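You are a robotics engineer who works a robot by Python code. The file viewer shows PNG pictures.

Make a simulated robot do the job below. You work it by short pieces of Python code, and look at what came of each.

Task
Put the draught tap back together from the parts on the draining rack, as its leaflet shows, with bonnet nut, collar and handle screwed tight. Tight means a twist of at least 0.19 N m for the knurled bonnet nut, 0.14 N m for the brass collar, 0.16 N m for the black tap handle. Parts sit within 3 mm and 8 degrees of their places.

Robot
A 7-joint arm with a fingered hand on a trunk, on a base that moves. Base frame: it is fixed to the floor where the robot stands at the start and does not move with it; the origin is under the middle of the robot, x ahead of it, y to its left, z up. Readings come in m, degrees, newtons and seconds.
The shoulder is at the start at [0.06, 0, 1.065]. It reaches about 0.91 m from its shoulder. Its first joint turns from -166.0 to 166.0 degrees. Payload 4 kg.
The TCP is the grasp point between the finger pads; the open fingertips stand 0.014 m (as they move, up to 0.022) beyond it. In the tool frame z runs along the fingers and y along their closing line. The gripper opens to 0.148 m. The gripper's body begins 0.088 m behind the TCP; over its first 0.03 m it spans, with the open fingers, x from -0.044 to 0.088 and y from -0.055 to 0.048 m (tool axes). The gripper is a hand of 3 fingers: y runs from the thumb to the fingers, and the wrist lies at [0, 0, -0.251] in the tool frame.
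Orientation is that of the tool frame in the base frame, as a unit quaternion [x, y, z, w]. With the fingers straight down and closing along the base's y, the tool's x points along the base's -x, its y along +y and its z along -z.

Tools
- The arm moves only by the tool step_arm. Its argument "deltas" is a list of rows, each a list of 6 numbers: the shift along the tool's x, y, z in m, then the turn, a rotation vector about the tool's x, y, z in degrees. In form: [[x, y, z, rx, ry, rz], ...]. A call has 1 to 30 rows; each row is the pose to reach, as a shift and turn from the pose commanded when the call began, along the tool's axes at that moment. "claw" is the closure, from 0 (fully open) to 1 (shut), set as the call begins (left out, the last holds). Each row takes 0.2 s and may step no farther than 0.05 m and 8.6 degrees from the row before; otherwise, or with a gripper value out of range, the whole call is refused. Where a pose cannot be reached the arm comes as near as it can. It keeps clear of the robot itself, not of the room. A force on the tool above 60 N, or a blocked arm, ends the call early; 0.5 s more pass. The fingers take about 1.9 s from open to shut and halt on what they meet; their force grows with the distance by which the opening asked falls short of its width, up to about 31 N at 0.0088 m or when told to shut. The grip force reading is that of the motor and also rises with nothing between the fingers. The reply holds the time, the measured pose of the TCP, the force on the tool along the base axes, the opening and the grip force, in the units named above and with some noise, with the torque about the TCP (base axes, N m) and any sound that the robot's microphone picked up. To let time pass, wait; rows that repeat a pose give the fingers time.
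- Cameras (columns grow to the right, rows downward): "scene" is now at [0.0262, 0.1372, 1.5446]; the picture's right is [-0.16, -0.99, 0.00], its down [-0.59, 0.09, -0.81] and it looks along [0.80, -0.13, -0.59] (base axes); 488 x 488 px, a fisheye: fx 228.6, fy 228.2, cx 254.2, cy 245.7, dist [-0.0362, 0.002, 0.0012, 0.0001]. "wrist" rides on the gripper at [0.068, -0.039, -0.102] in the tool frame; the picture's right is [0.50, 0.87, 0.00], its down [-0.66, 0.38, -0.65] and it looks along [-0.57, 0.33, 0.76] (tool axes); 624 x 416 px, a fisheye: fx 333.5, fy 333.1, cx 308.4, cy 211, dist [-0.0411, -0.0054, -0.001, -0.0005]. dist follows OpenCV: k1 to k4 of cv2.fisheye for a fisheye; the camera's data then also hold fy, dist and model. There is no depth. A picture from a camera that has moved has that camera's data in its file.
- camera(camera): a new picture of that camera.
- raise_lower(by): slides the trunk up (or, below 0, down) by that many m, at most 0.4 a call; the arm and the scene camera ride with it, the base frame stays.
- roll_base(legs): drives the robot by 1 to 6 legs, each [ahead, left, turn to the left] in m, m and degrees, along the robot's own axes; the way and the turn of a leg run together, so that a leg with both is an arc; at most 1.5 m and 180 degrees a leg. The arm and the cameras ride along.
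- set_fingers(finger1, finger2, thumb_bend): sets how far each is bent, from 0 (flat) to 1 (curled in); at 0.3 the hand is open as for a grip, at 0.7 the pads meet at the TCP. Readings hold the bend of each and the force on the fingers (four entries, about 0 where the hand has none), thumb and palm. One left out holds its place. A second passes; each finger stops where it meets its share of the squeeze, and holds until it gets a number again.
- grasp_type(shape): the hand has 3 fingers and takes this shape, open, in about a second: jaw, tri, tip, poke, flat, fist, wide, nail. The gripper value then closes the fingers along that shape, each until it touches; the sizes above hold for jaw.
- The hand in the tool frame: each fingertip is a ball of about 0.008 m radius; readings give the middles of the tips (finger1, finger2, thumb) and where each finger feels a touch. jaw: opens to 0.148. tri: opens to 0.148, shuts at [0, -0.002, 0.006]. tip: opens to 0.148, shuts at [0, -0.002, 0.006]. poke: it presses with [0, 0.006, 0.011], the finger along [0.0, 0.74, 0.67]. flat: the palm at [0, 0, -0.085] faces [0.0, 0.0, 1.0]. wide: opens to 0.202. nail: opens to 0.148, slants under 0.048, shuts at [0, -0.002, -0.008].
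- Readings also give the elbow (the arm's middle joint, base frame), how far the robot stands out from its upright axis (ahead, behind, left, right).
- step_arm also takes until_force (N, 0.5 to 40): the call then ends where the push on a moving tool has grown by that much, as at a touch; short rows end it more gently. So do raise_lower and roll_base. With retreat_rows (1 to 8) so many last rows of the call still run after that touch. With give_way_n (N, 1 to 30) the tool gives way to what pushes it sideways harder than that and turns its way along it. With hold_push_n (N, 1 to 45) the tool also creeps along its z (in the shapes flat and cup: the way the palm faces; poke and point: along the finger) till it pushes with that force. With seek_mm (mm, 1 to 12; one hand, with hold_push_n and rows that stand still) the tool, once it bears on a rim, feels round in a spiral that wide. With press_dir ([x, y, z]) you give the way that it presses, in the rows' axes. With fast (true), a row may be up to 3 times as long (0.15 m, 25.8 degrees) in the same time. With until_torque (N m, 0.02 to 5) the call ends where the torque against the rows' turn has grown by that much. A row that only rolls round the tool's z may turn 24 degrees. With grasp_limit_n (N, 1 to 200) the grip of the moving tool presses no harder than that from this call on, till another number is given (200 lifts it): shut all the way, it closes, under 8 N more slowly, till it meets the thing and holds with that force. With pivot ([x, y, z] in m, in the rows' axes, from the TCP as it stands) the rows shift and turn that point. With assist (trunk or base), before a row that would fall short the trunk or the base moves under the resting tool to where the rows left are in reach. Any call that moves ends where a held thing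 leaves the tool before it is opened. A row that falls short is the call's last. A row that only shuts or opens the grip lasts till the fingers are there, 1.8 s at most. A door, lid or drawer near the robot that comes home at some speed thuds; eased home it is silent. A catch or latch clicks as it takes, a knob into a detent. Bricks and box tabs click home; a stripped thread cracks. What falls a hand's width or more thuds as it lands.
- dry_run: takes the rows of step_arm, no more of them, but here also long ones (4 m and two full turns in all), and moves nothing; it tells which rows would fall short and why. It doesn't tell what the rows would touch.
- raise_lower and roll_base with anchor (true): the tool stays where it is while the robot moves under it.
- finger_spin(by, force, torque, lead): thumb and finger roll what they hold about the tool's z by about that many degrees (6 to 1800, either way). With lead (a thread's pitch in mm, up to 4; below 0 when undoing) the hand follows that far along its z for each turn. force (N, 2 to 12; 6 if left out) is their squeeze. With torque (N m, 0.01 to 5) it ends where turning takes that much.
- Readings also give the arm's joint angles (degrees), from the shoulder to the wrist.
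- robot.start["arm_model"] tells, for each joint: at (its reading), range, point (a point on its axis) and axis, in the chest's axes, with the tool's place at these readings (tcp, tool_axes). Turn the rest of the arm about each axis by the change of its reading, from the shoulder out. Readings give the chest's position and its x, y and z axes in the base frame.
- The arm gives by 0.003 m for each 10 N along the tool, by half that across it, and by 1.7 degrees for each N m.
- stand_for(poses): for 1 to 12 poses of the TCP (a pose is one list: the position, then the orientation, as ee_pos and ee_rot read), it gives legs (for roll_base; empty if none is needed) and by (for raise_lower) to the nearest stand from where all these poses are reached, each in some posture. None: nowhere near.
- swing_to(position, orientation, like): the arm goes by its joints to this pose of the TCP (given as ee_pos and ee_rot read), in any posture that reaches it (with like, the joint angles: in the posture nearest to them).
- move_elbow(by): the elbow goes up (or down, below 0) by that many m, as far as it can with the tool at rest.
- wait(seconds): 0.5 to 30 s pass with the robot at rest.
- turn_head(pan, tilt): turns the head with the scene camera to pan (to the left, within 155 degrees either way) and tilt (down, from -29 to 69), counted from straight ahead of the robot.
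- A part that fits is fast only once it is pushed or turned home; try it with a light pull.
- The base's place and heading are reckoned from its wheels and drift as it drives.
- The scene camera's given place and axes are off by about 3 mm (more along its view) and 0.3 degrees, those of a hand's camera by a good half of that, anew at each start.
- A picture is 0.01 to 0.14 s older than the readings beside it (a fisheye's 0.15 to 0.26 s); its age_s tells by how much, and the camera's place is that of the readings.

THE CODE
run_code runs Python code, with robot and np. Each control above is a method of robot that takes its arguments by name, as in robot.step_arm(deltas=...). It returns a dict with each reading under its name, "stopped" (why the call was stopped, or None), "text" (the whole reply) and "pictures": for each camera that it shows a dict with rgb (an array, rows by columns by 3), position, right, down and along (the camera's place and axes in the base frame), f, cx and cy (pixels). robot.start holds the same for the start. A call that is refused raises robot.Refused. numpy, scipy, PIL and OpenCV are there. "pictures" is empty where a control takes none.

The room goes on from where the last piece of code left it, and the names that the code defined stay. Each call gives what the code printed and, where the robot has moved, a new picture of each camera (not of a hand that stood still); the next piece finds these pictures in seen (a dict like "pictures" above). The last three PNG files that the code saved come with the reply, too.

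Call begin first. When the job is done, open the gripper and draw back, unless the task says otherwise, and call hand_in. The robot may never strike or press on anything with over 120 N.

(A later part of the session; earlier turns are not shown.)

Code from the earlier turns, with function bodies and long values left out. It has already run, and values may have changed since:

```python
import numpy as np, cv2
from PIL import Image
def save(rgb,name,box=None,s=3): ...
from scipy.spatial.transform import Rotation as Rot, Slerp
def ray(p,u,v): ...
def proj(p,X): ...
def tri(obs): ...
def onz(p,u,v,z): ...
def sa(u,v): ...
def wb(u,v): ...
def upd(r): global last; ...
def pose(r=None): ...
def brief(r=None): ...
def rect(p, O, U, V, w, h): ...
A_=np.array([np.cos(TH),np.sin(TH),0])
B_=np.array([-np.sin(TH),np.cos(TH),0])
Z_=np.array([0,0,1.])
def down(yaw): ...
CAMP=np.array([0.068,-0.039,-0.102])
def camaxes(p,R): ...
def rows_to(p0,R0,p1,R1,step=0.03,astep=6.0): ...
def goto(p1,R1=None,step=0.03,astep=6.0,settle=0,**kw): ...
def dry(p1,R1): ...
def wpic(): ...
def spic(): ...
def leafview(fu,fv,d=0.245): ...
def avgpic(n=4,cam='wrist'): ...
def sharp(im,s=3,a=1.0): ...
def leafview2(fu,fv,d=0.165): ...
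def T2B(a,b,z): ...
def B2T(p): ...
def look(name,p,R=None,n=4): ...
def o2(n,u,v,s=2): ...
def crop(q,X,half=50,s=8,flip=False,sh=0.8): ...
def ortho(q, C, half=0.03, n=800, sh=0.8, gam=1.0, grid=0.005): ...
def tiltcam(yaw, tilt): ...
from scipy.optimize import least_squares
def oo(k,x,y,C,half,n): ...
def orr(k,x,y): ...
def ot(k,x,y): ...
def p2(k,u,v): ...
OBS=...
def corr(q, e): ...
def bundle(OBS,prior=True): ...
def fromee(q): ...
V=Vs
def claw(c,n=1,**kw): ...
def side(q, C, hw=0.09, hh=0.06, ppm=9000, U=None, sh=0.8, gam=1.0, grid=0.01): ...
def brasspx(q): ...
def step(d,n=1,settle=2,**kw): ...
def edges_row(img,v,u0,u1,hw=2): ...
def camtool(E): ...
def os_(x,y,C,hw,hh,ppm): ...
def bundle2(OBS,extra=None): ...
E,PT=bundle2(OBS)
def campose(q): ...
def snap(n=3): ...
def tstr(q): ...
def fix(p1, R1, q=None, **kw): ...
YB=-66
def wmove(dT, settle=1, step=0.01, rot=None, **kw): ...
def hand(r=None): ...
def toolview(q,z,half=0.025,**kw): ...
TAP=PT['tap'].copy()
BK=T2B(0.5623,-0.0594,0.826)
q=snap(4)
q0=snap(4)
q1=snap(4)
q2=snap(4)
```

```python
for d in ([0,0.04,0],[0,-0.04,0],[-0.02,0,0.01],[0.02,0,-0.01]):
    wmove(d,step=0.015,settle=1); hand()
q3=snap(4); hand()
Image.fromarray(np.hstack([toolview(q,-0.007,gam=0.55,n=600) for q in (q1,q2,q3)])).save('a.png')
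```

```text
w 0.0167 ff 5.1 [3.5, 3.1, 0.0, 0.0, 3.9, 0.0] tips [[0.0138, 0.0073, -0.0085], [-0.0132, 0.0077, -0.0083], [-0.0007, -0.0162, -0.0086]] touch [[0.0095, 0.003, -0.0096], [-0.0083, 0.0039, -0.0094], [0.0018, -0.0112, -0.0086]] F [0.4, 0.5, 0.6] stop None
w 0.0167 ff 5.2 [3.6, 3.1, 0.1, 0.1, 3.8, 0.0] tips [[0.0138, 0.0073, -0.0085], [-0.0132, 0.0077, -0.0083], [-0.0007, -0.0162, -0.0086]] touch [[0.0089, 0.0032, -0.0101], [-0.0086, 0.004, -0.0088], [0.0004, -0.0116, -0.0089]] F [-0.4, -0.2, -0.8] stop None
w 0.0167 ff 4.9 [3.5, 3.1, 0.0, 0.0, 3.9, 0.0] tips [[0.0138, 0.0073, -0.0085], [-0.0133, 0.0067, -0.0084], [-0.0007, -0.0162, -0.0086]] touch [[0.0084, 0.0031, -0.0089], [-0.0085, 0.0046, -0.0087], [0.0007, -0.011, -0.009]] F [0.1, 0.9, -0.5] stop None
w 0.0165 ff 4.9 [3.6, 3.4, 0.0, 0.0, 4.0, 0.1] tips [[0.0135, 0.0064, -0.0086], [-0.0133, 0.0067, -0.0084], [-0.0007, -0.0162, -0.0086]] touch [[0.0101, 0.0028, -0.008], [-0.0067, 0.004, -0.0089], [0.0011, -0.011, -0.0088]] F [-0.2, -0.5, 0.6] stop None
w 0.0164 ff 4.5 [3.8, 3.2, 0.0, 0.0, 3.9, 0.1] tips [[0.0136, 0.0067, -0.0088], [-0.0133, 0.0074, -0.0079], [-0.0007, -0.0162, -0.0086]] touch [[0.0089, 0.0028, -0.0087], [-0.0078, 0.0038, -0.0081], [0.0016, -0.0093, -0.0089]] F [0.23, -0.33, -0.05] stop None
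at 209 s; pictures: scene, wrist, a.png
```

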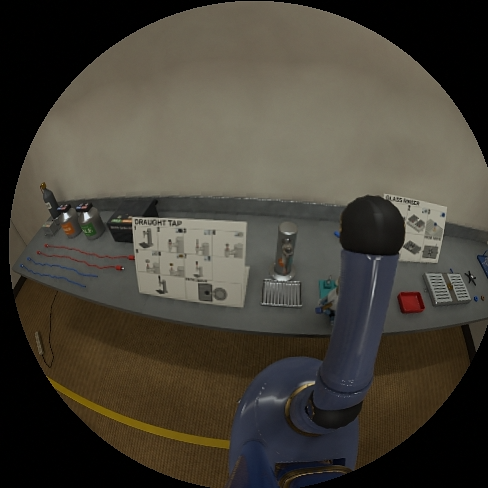

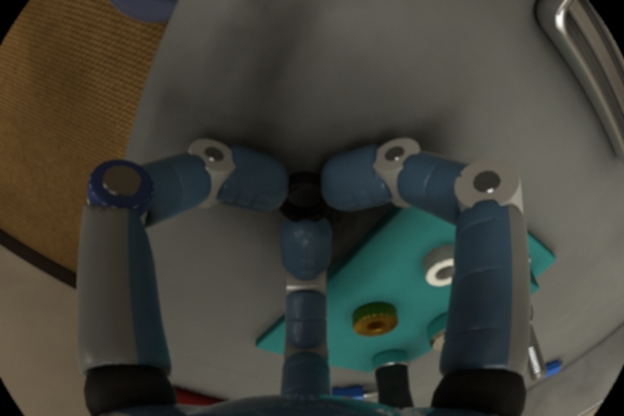

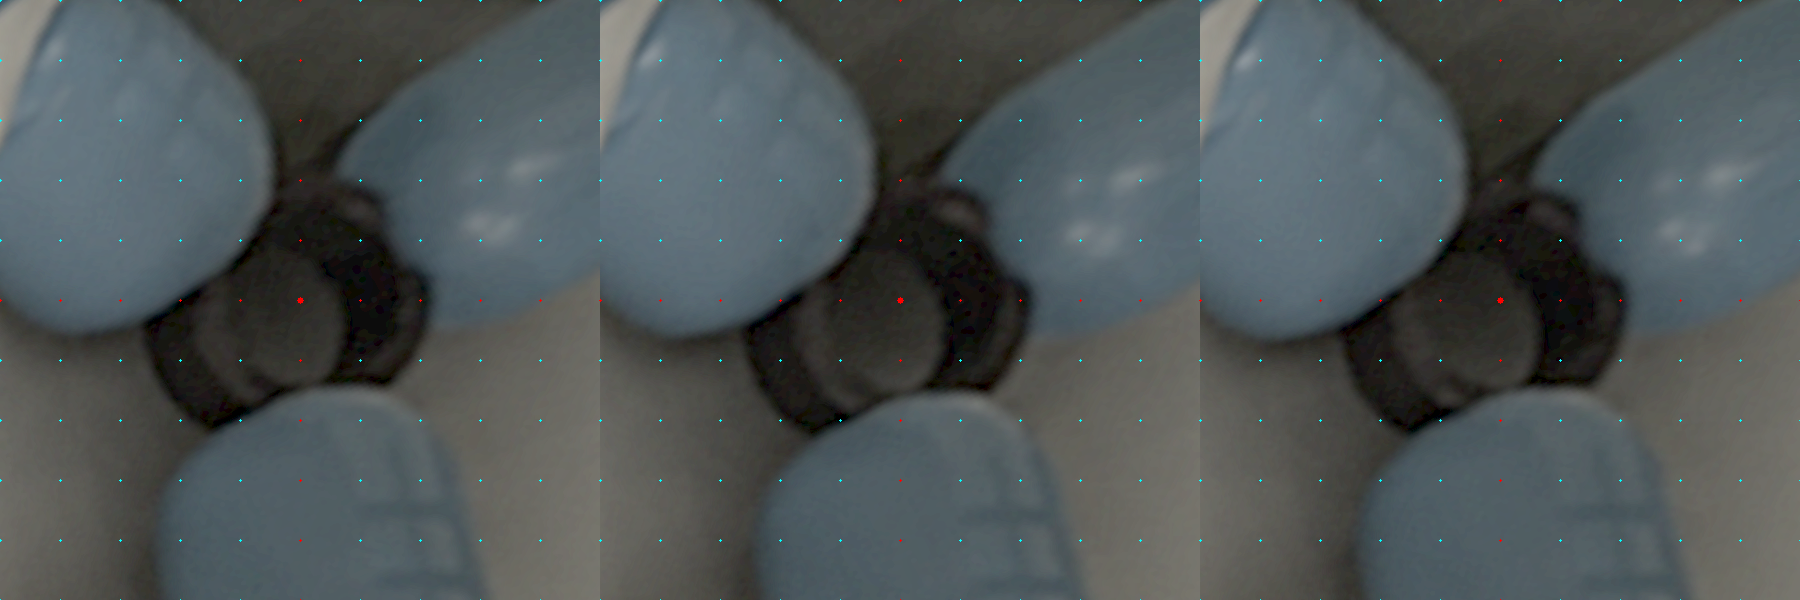

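```python
def carry(pts,R=None,step=0.012,astep=3):
    for p in pts:
        r=goto(p,R,step=step,astep=astep)
        if r['stopped']: brief(); return False
    return True
ok=carry([T2B(0.575,-0.05,0.87),T2B(0.61,-0.01,0.92),T2B(0.635,0.0,1.065)],down(YB)); hand()
if ok: ok=carry([np.r_[TAP[:2],1.075]],down(YB)); hand()
q=snap(6); print(tstr(q)); V['k2']=q
Image.fromarray(np.hstack([ortho(q,np.r_[q['tcp'][0][:2],1.038],0.025,gam=0.7),toolview(q,-0.007,gam=0.55)])).save('a.png')
```

```text
w 0.0167 ff 5.6 [3.8, 2.8, 0.1, 0.0, 3.9, 0.0] tips [[0.0136, 0.0067, -0.0088], [-0.0132, 0.0069, -0.0092], [0.0, -0.0161, -0.0094]] touch [[0.0087, 0.0032, -0.0083], [-0.0082, 0.0046, -0.0087], [0.0008, -0.0111, -0.0082]] F [-0.4, 0.9, 0.3] stop None
w 0.0168 ff 4.7 [4.3, 2.9, 0.1, 0.0, 4.0, 0.0] tips [[0.0136, 0.0067, -0.0088], [-0.0136, 0.0081, -0.0087], [0.0, -0.0161, -0.0094]] touch [[0.0087, 0.0035, -0.0092], [-0.0079, 0.004, -0.0099], [0.0012, -0.0094, -0.0087]] F [-0.9, 1.1, 0.1] stop None
tcp(T) [0.6587 0.1219 1.0744] tilt(a,b) 0.12 -0.19 yaw -66.33
at 218 s; pictures: scene, wrist, a.png
```

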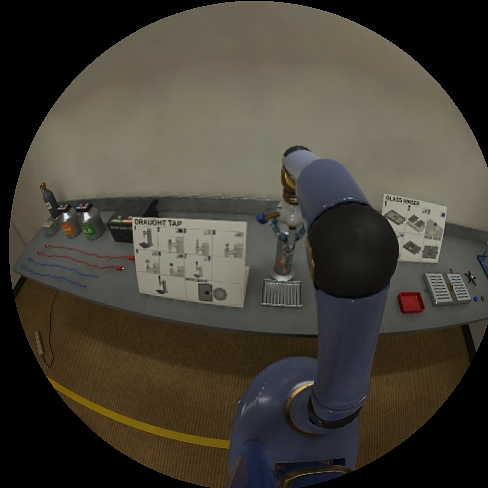

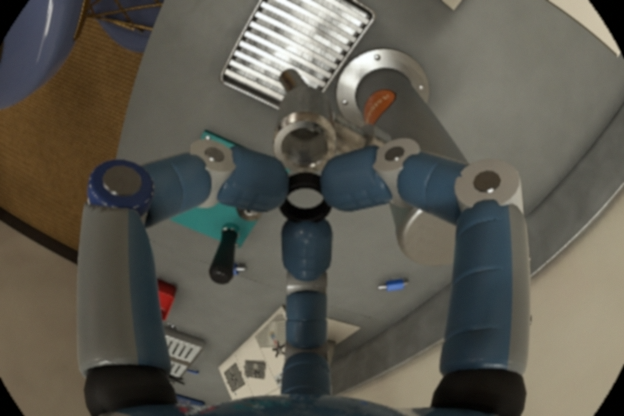

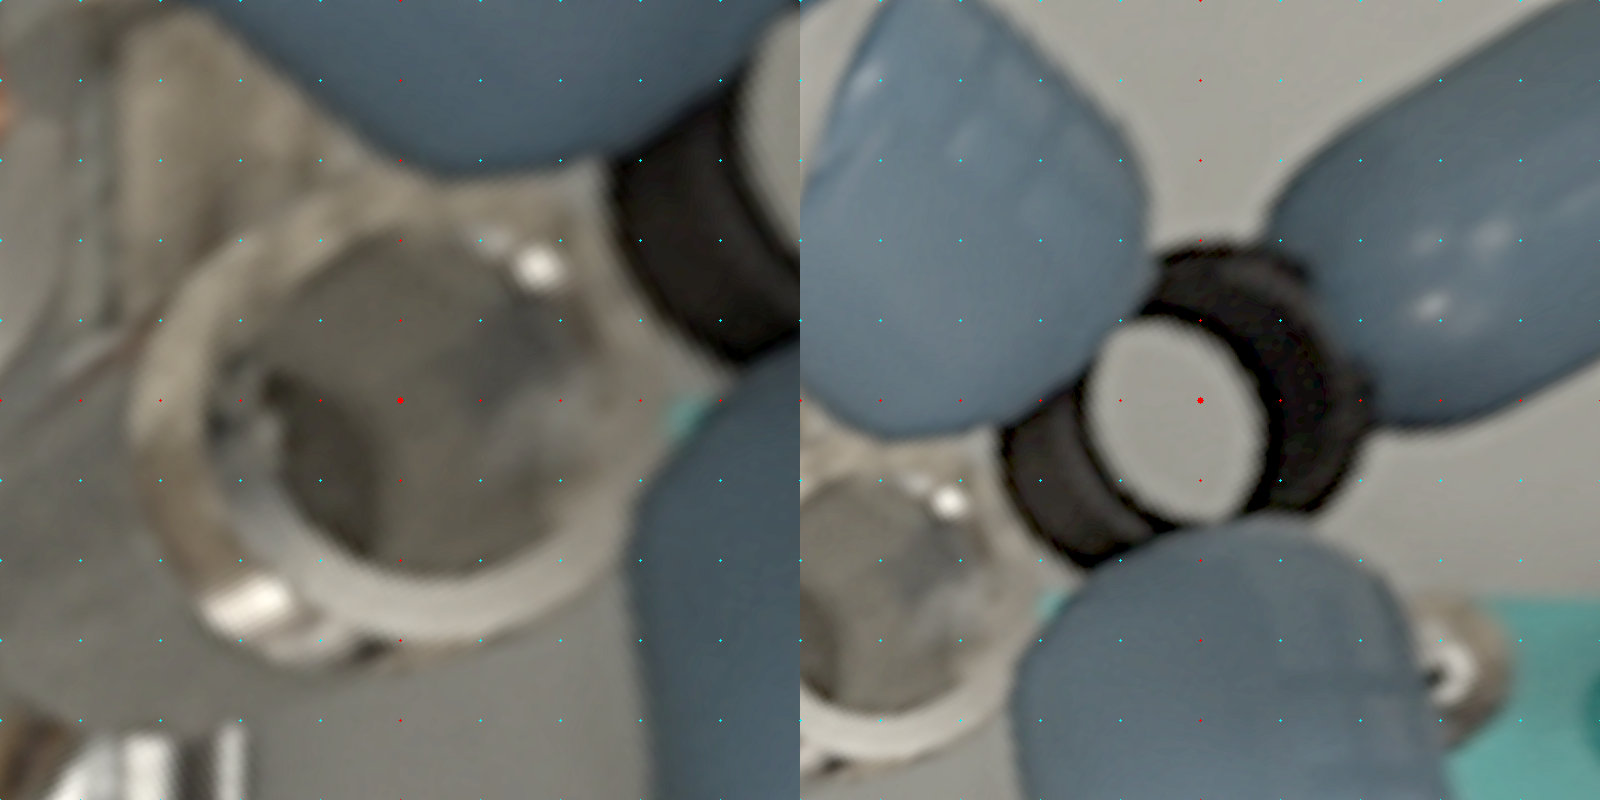

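```python
def overlay(q,C,circles,half=0.025,n=900,gam=0.7,sh=0.8):
    # ortho view at C with 3D circles (centre, radius, colour) drawn as seen from the camera
    im=ortho(q,C,half,n,sh=sh,gam=gam,grid=0)
    o=q['position']
    for c,rad,col in circles:
        t=np.linspace(0,2*np.pi,73)[:-1]
        X=c+rad*(np.cos(t)[:,None]*A_+np.sin(t)[:,None]*B_)
        Y=o+(X-o)*((C[2]-o[2])/(X[:,2]-o[2]))[:,None]
        for y in Y:
            cv2.circle(im,(int(round(n/2-((y-C)@B_)/half*n/2-.5)),int(round(n/2-((y-C)@A_)/half*n/2-.5))),1,col,-1)
    cv2.circle(im,(n//2,n//2),3,(255,0,0),-1)
    return im
wmove([0.0003,-0.0016,-0.02],step=0.005,until_force=3); hand()
q=snap(8); print(tstr(q)); V['k3']=q
TAPz=1.0375
def tapview(q,extra=(),half=0.025,n=900,off=(0,0),**kw):
    p,R=q['tcp']; C=np.r_[p[:2],TAPz]; c=C+T2B(off[0],off[1],0)
    return overlay(q,C,[(c,0.011,(0,255,0)),(c,0.015,(0,255,0))]+list(extra),half,n,**kw)
Image.fromarray(tapview(q)).save('a.png')
wmove([0,0,-0.010],step=0.003,until_force=3); hand()
q=snap(8); print(tstr(q)); V['k4']=q
Image.fromarray(tapview(q)).save('b.png')
```

```text
w 0.0168 ff 5.9 [4.3, 3.0, 0.1, 0.0, 4.0, 0.0] tips [[0.0136, 0.0067, -0.0088], [-0.0136, 0.0081, -0.0087], [0.0, -0.0161, -0.0094]] touch [[0.0088, 0.0026, -0.0091], [-0.0085, 0.0043, -0.0092], [0.0013, -0.0103, -0.0089]] F [-0.6, -0.2, 0.0] stop None
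tcp(T) [0.6591 0.1215 1.0556] tilt(a,b) 0.15 -0.18 yaw -66.29
w 0.0168 ff 4.9 [4.0, 3.2, 0.1, 0.0, 4.4, 0.1] tips [[0.0136, 0.0067, -0.0088], [-0.0128, 0.007, -0.0086], [0.0, -0.0161, -0.0094]] touch [[0.0094, 0.003, -0.0086], [-0.0082, 0.0041, -0.0086], [0.0006, -0.011, -0.0086]] F [-0.1, 0.1, -0.3] stop None
tcp(T) [0.6603 0.1195 1.0449] tilt(a,b) 0.16 -0.14 yaw -66.28
at 222 s; pictures: scene, wrist, a.png, b.png
```

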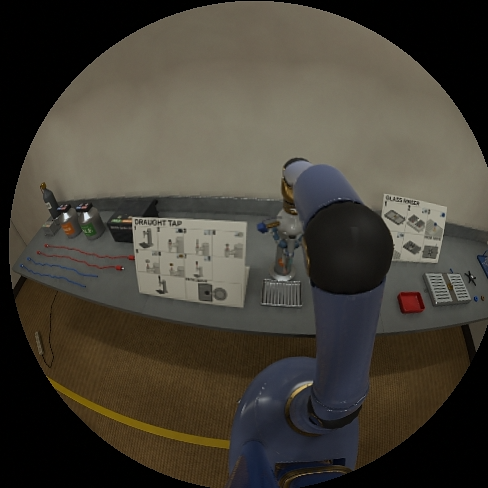

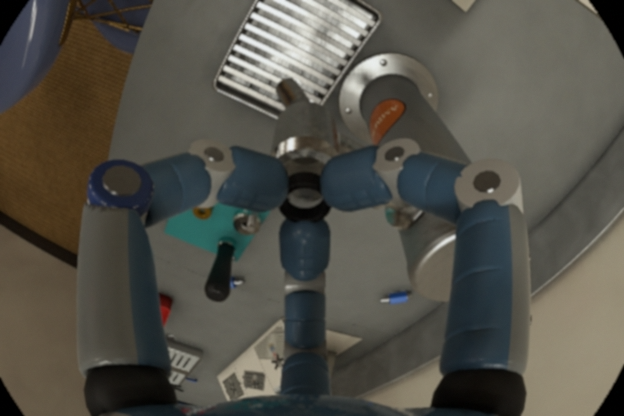

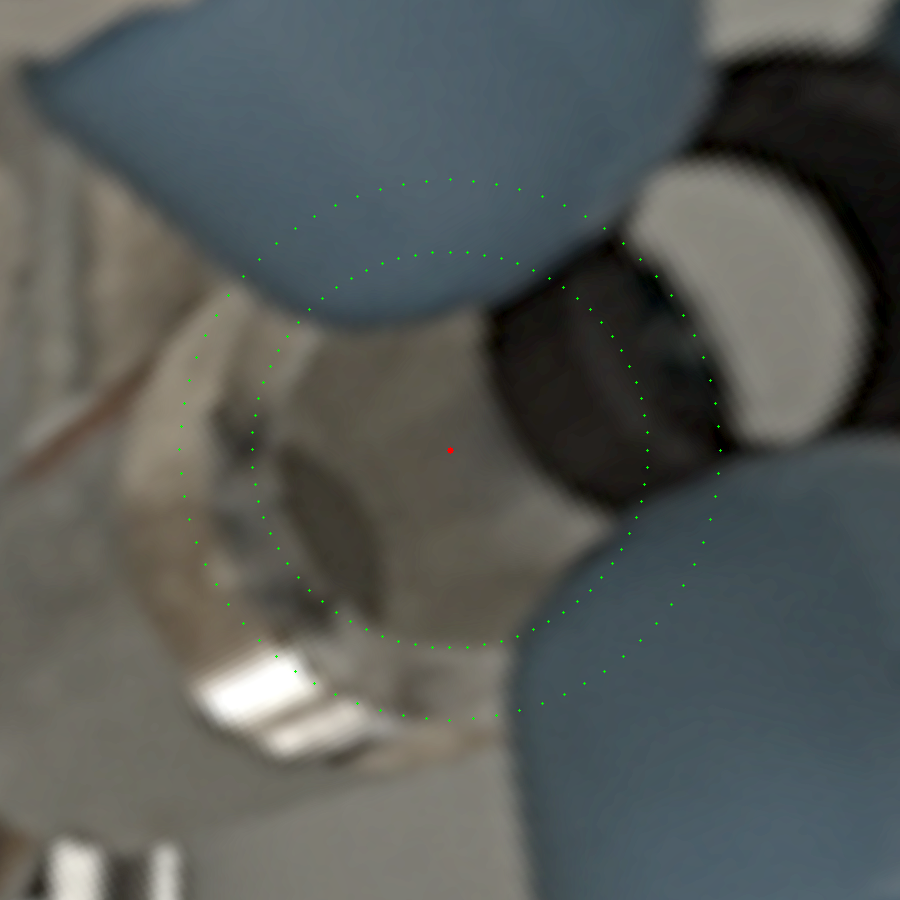

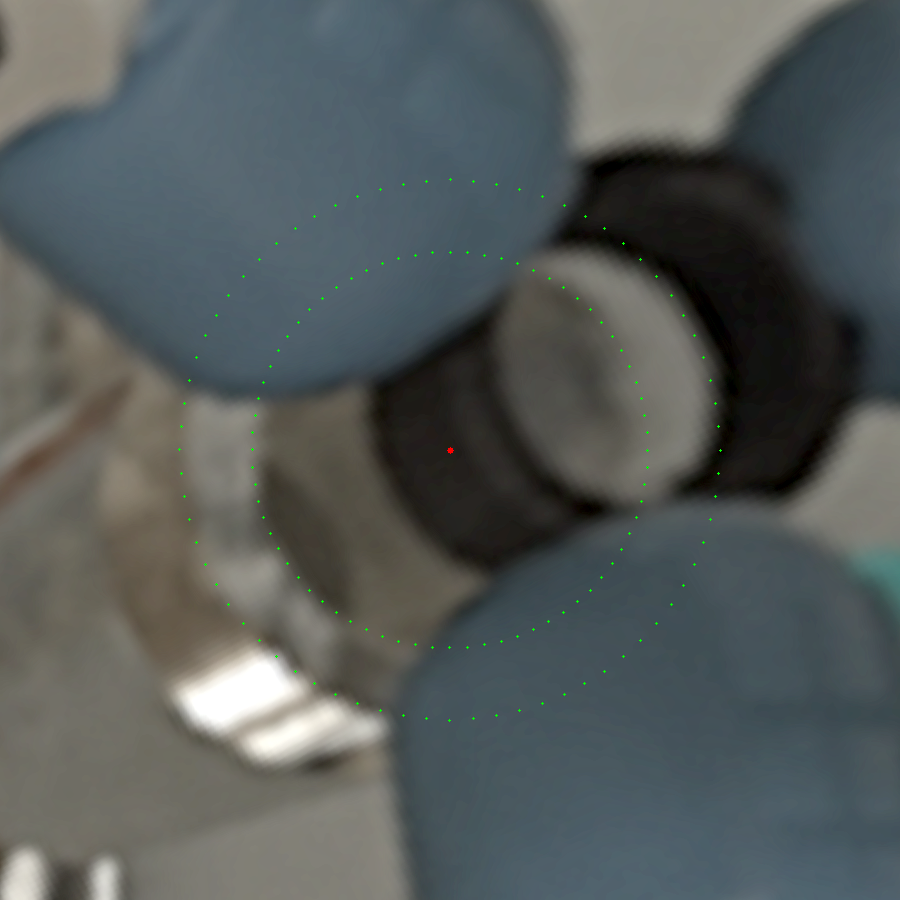

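```python
def rawov(q,circles,box=(240,80,380,240),s=7,gam=0.7,sh=0.8,npt=48):
    im=cv2.resize(q['rgb'][box[1]:box[3],box[0]:box[2]],None,fx=s,fy=s,interpolation=cv2.INTER_CUBIC)
    if sh: im=sharp(im,s*1.2,sh)
    im=(255*(im/255.)**gam).astype(np.uint8).copy()
    for c,rad,col in circles:
        t=np.linspace(0,2*np.pi,npt+1)[:-1]
        for u,v in proj(q,c+rad*(np.cos(t)[:,None]*A_+np.sin(t)[:,None]*B_)):
            cv2.circle(im,(int(round((u-box[0]+.5)*s-.5)),int(round((v-box[1]+.5)*s-.5))),1,col,-1)
    return im
G=(0,255,0);Rr=(255,60,60);Yl=(255,255,0)
def tapc(c): return [(c,0.011,G),(c,0.015,G),(c-0.011*Z_,0.015,Yl)]
def ringc(q,off=(0,-0.0006),zb=0.0,h=0.0075):
    p,R=q['tcp']; c=p+R.apply([off[0],off[1],zb]); return [(c,0.0098,Rr),(c+h*Z_,0.0098,Rr),(c,0.007,Rr),(c+h*Z_,0.007,Rr)]
ims=[]
for k in ['k2','k4']:
    q=V[k]; c=T2B(0.6586,0.1202,TAPz)
    ims.append(rawov(q,tapc(c)+ringc(q),box=(245,85,370,235)))
Image.fromarray(np.hstack(ims)).save('a.png')
```

```text
at 222 s; pictures: a.png
```

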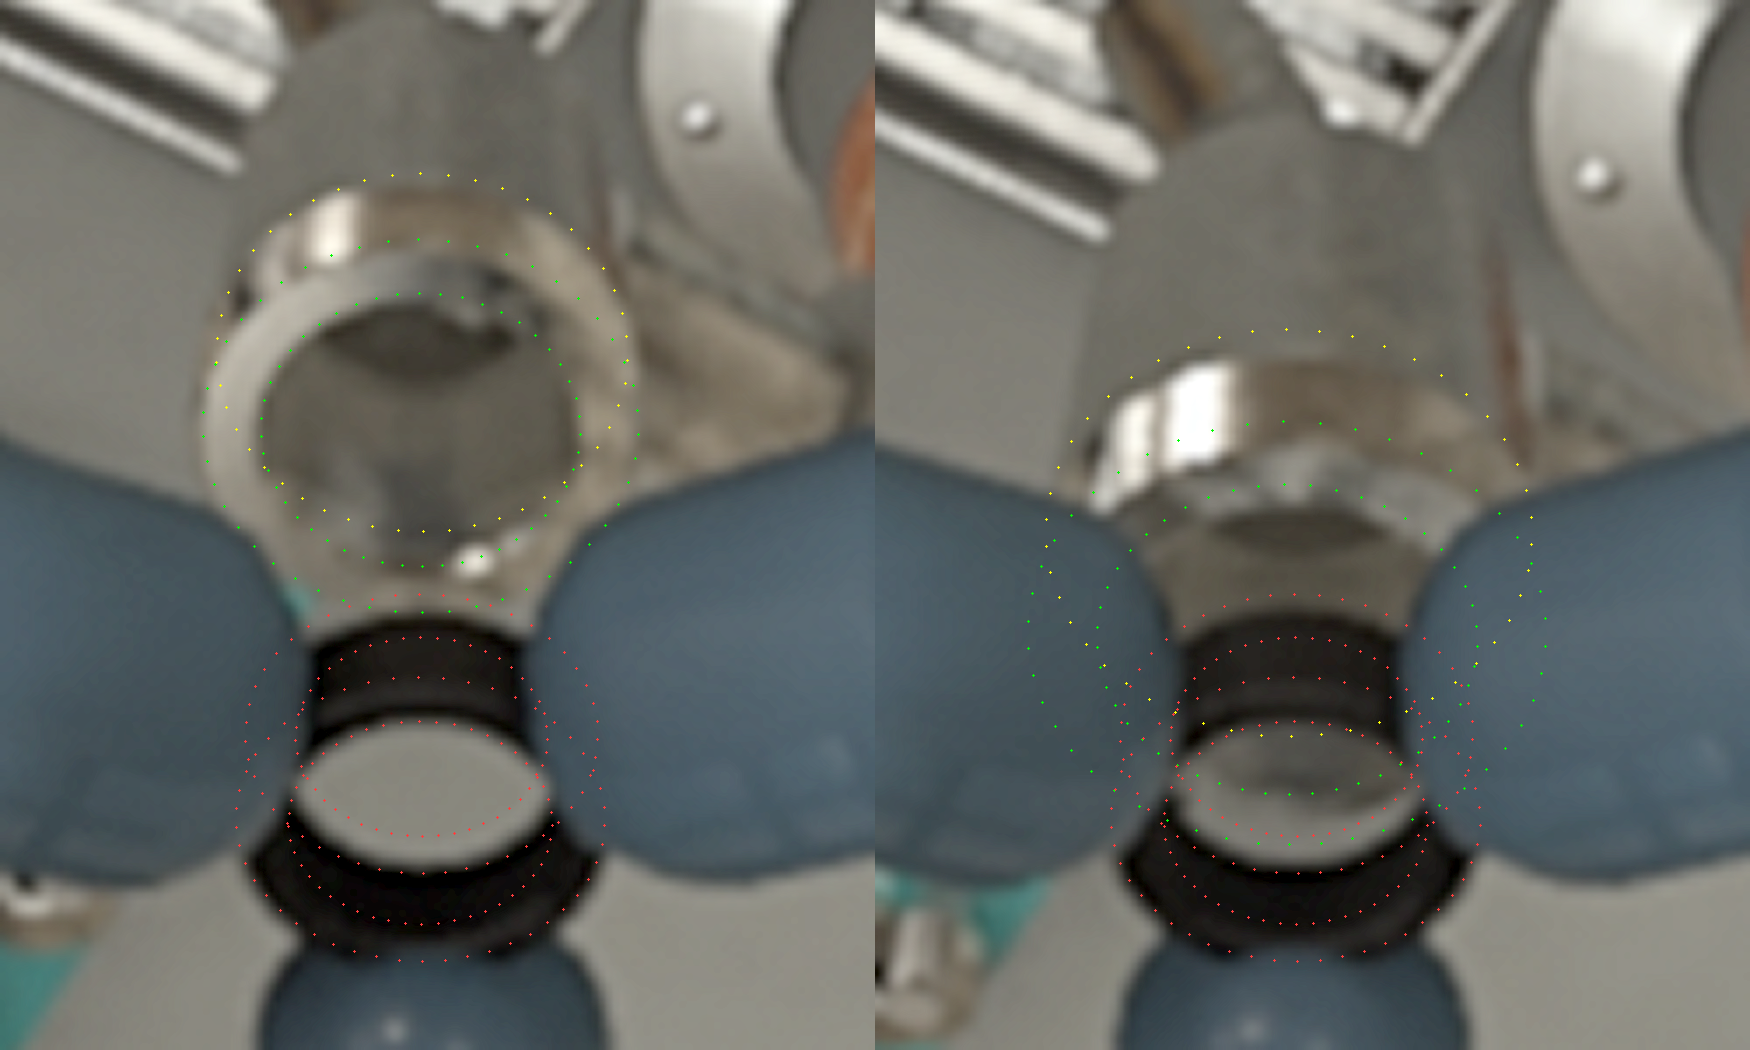

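```python
def extra(x,names):
    o=[]
    for n in ['FR','BL']: o.append((x[6+3*names.index(n)+2]-0.8286)/0.0004)
    o+=list((proj(camtool(x[:6]),np.array([0,-0.0006,-0.003]))-[304.8,197.6])/0.8)
    return o
def uncorr(q,E):
    M2=np.array([q['right'],q['down'],q['along']]).T; M=M2@Rot.from_rotvec(E[3:6]).as_matrix().T
    o=dict(q); o['position']=q['position']-M@E[:3]; o['right'],o['down'],o['along']=M.T; return o
Eold=E.copy()
for k in ['k1','k2','k3','k4','d1','d2']: V[k]=uncorr(V[k],Eold)
E,PT=bundle2(OBS,extra); CT=camtool(E); print(CT['position'], proj(CT,np.array([0,-0.0006,-0.003])))
def fitcirc(q,c,rad,pts):
    def res(x):
        cc=c+T2B(x[0],x[1],0); return [np.linalg.norm(onz(q,u,v,c[2])-cc)-rad for u,v in pts]
    s=least_squares(res,[0,0],x_scale=1e-3); return c+T2B(*s.x,0),s.fun*1000
TAP=PT['tap'].copy(); TAPz=TAP[2]
ims=[]
for k in ['k2','k4']:
    q=corr(V[k],E)
    ims.append(rawov(q,tapc(TAP)[:2]+ringc(q,h=0.006),box=(245,85,370,235)))
Image.fromarray(np.hstack(ims)).save('a.png')
```

```text
e [ 0.537  -0.6785 -0.5259] [-0.2284  0.0963 -0.076 ] rms 0.7545021968876899
white [ 0.6357 -0.0614  0.8373]
brass [ 0.6366 -0.1156  0.8363]
nut [ 0.6963 -0.103   0.8415]
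lever [ 0.6898 -0.0543  0.8944]
black [ 0.6315 -0.1589  0.8312]
FR [ 0.597  -0.1928  0.8285]
BL [ 0.7167 -0.0253  0.8284]
tap [0.6584 0.1208 1.0365]
[ 0.069 -0.039 -0.102] [304.6211 196.7002]
at 222 s; pictures: a.png
```

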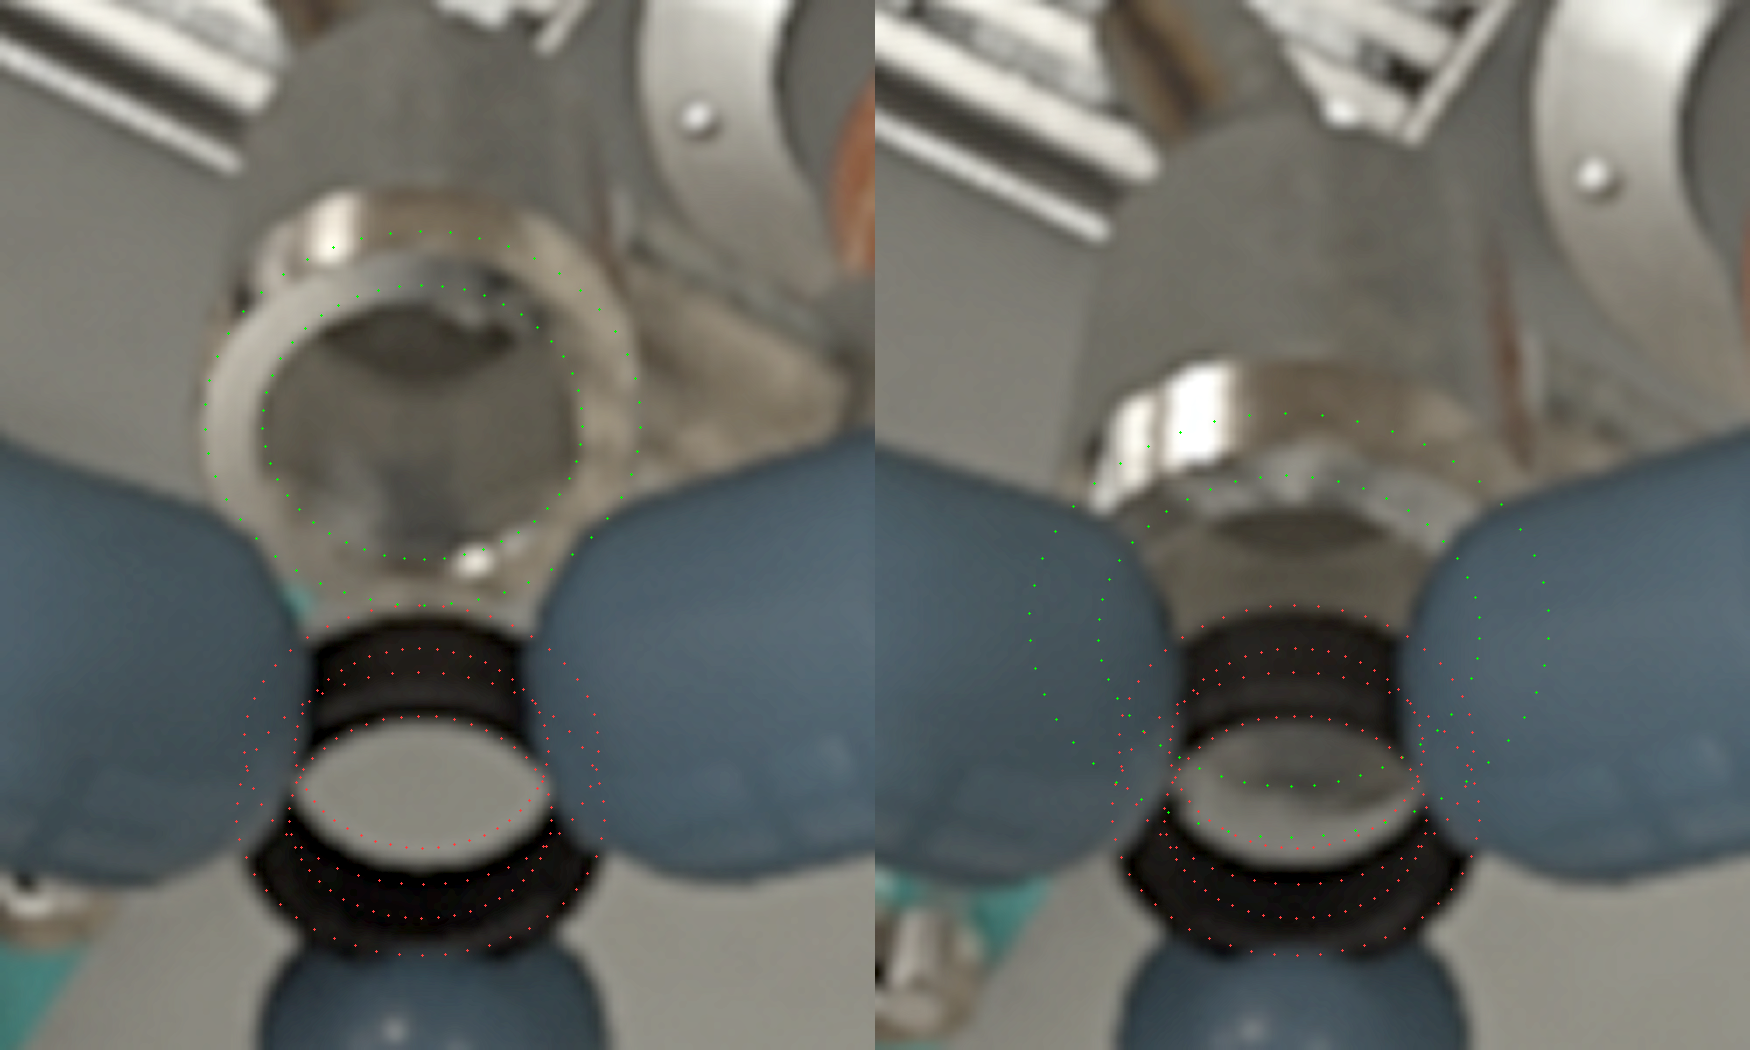

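```python
r=wmove([0,0,-0.009],step=0.0005,until_force=1.8); brief(); hand()
q=snap(8); print(tstr(q)); hand(); V['k5']=uncorr(q,E)
p,R=q['tcp']
Image.fromarray(rawov(q,[],box=(245,110,370,235),s=8)).save('a.png')
Image.fromarray(rawov(q,tapc(p+R.apply([0,-0.0006,-0.0005]))[:2]+ringc(q,zb=-0.0005,h=0.006),box=(245,110,370,235),s=8)).save('b.png')
```

```text
t 226.2 pos [0.5536, 0.3772, 1.0369] rot [0.548, 0.836, 0.0, 0.002] F [-0.7, 0.1, 1.8] T [0.03, 0.02, 0.0] w 0.0167 ff 5.5 stop stopped in row 18: the force on the tool changed by as much as was asked; the commanded pose now lies on the row's line, as far along as the tool got
w 0.0167 ff 5.5 [4.6, 4.0, 0.1, 0.1, 4.7, 0.1] tips [[0.0136, 0.0067, -0.0088], [-0.0128, 0.007, -0.0086], [0.0, -0.0161, -0.0094]] touch [[0.0094, 0.0041, -0.0081], [-0.0088, 0.0042, -0.007], [0.0001, -0.0108, -0.0077]] F [-0.7, 0.1, 1.8] stop stopped in row 18: the force on the tool changed by as much as was asked; the commanded pose now lies on the row's line, as far along as the tool got
tcp(T) [0.6584 0.1213 1.0372] tilt(a,b) 0.23 -0.16 yaw -66.41
w 0.0164 ff 5.1 [4.3, 3.7, 0.1, 0.0, 4.5, 0.0] tips [[0.0136, 0.0067, -0.0088], [-0.0128, 0.007, -0.0086], [0.0, -0.0161, -0.0094]] touch [[0.0095, 0.0027, -0.0086], [-0.009, 0.0041, -0.0067], [0.0009, -0.0105, -0.0082]] F [0.02, -0.66, 1.23] stop None
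at 227 s; pictures: scene, wrist, a.png, b.png
```

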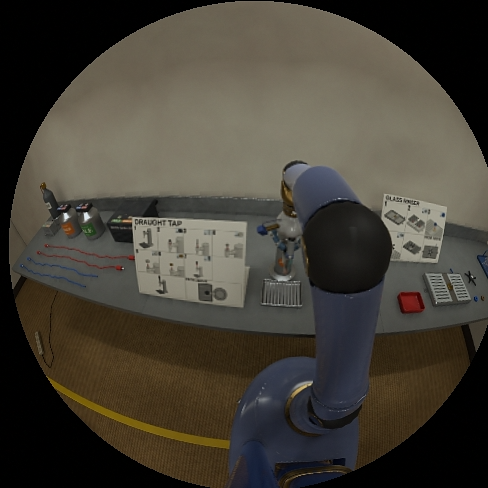

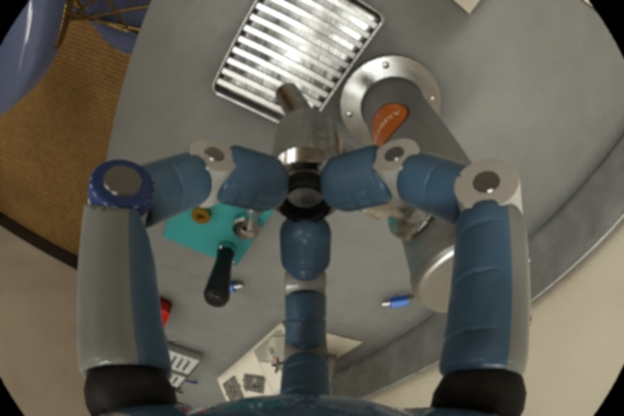

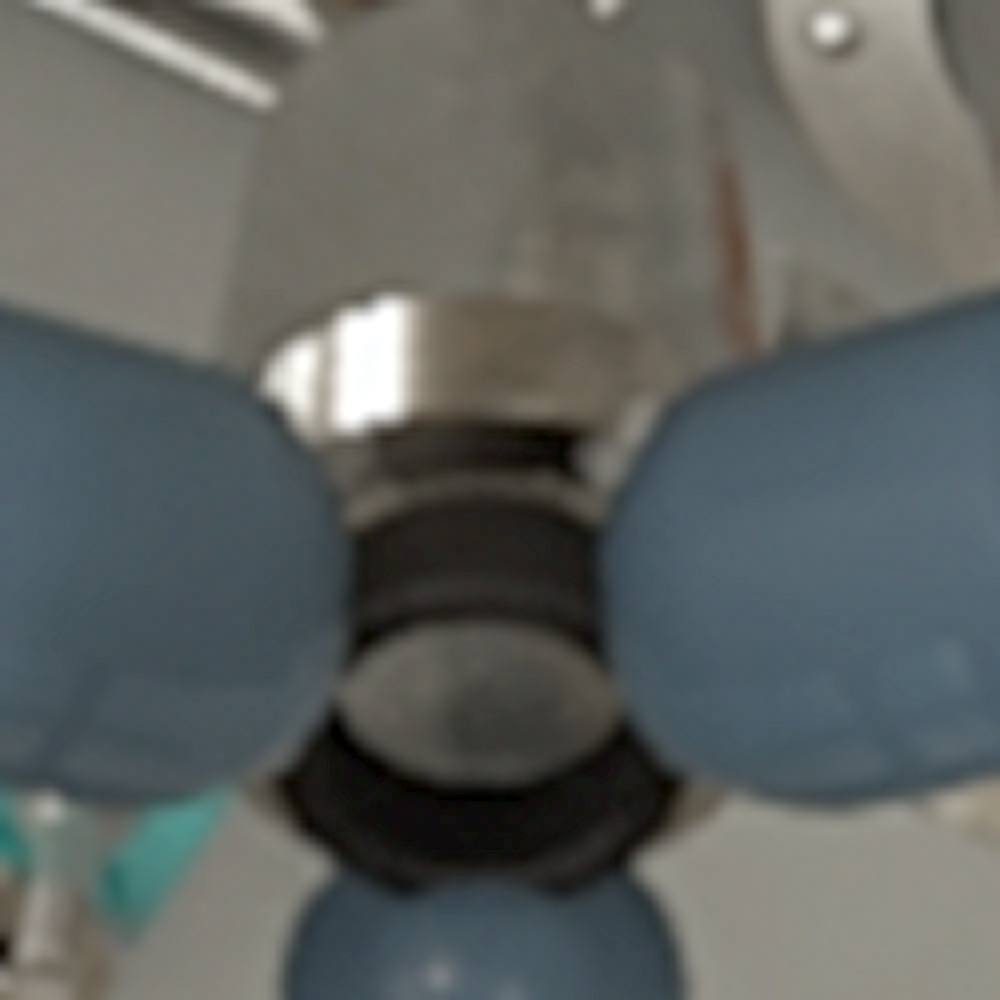

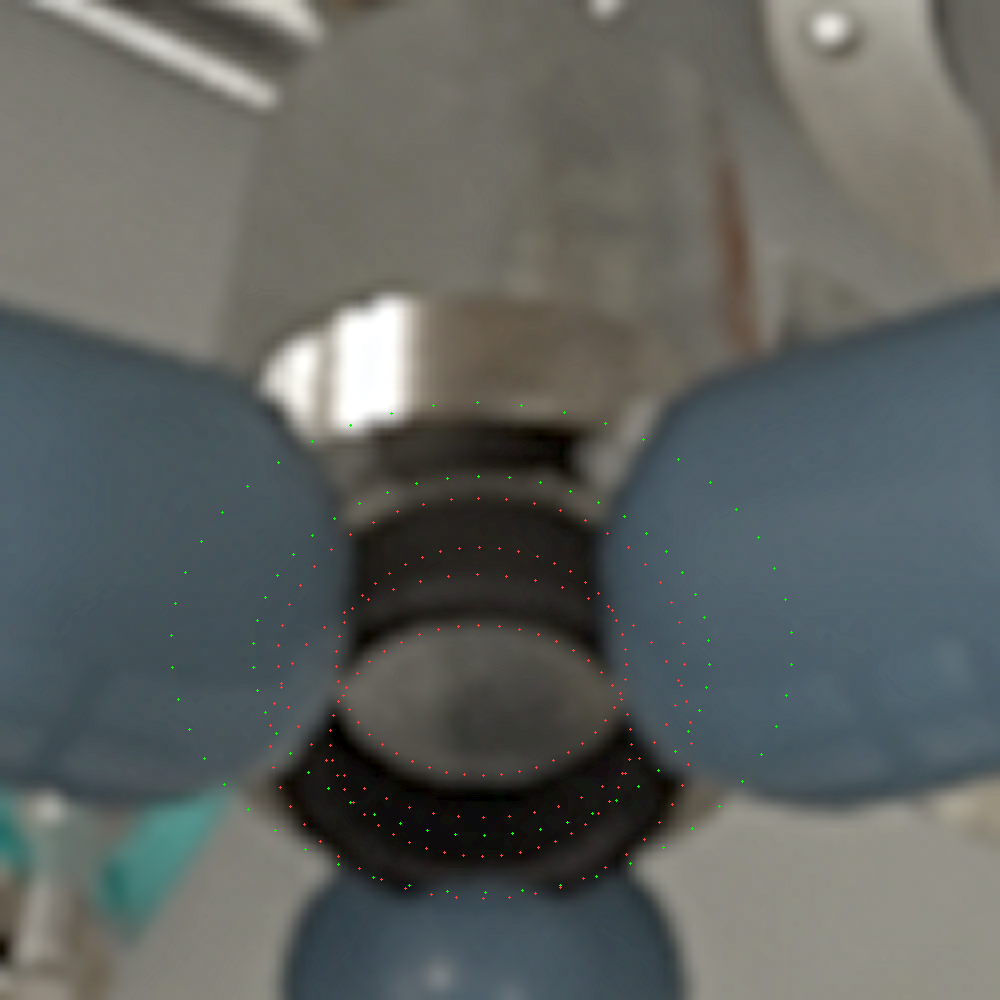

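```python
r=claw(1.0,n=3,grasp_limit_n=2); hand()
r=claw(0.8,n=4); hand(); print([l for l in r['text'].split('\n') if 'sound' in l or 'hear' in l])
q=snap(4); Image.fromarray(rawov(q,[],box=(245,110,370,235),s=8)).save('a.png')
wmove([0,0,0.045],step=0.01); 
q=snap(6); print(tstr(q)); Image.fromarray(ortho(q,TAP,0.02,gam=0.7)).save('b.png')
```

```text
w 0.0175 ff 2.4 [2.2, 2.3, 0.0, 0.0, 2.2, 0.0] tips [[0.0143, 0.0086, -0.0089], [-0.0132, 0.0083, -0.009], [-0.0001, -0.0173, -0.0095]] touch [[0.0089, 0.0041, -0.0072], [-0.0105, 0.0049, -0.0051], [0.001, -0.0111, -0.0076]] F [0.01, 0.25, 1.41] stop None
w 0.0292 ff 0.2 [0.0, 0.0, 0.1, 0.0, 0.0, 0.0] tips [[0.0198, 0.0107, -0.0093], [-0.0198, 0.0114, -0.0083], [0.0001, -0.0229, -0.0099]] touch None F [-0.18, -0.04, 0.57] stop None
[]
tcp(T) [0.6581 0.1191 1.0829] tilt(a,b) 0.10 -0.28 yaw -66.29
at 232 s; pictures: scene, wrist, a.png, b.png
```

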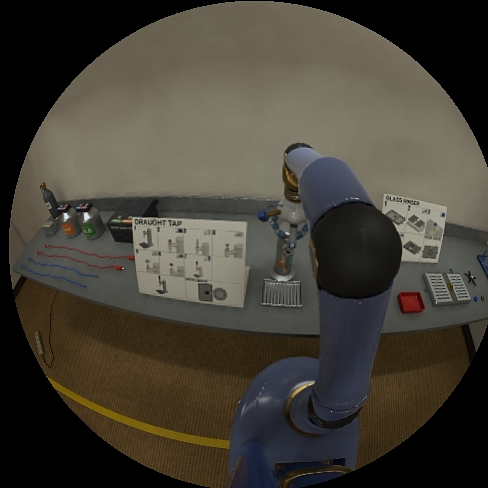

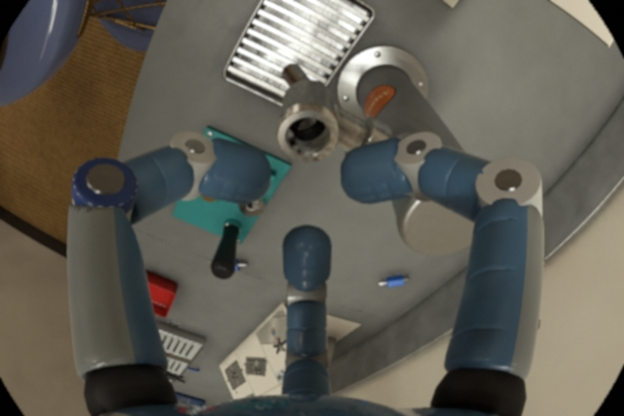

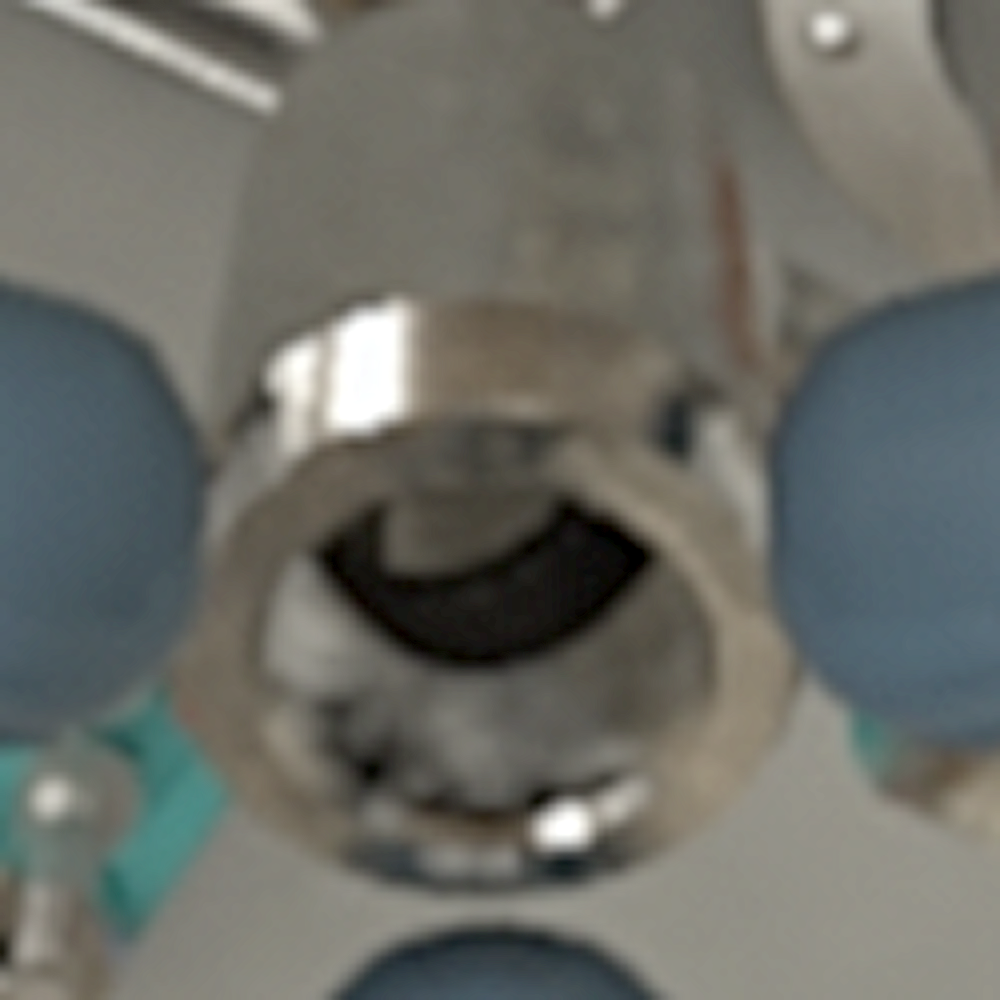

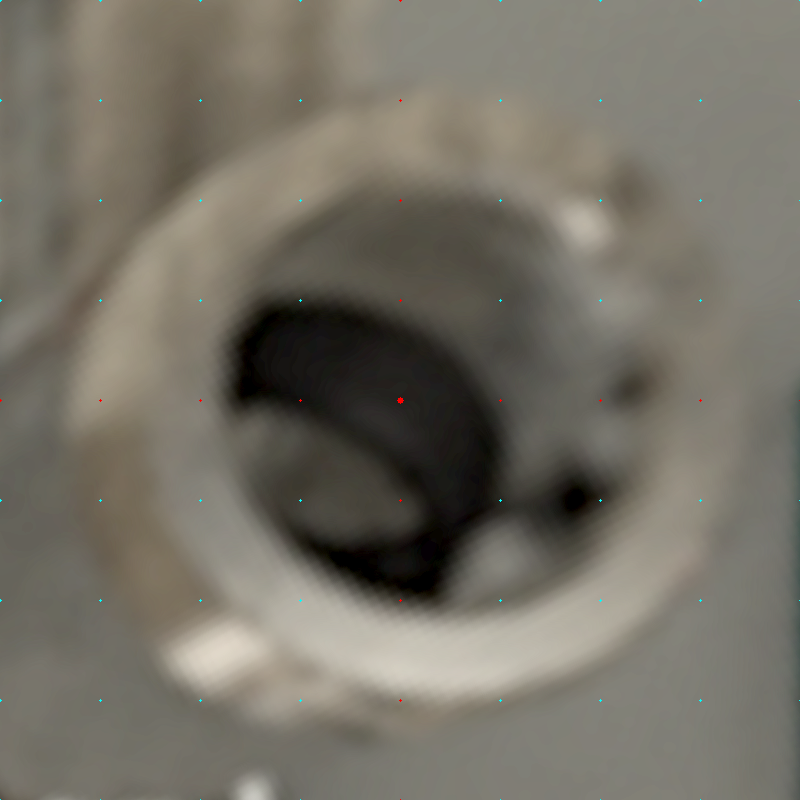

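```python
claw(0.0,grasp_limit_n=200); 
goto(T2B(0.658,0.12,1.11),down(-96)); upd(robot.grasp_type(shape='tip'))
def topdown(name,yaw=-96,h=0.17,tilt=20,off=(0,0)):
    Rv=tiltcam(yaw,tilt); cam=TAP+T2B(off[0],off[1],h)
    goto(cam-Rv.apply(CAMP),Rv,settle=2); q=snap(8); V[name]=uncorr(q,E); return q
q=topdown('m1'); Image.fromarray(ortho(q,TAP,0.018,gam=0.7)).save('a.png')
q2=topdown('m2',off=(0,-0.035),tilt=30,h=0.175)
q3=topdown('m3',off=(0.035,0.0),h=0.18)
q4=topdown('m4',off=(-0.035,0.0),h=0.175)
q5=topdown('m5',off=(0,0.035),tilt=10)
Image.fromarray(np.vstack([np.hstack([ortho(x,TAP,0.018,gam=0.6,n=600) for x in (q5,q2)]),np.hstack([ortho(x,TAP,0.018,gam=0.6,n=600) for x in (q3,q4)])])).save('b.png')
```

```text
at 244 s; pictures: scene, wrist, a.png, b.png
```

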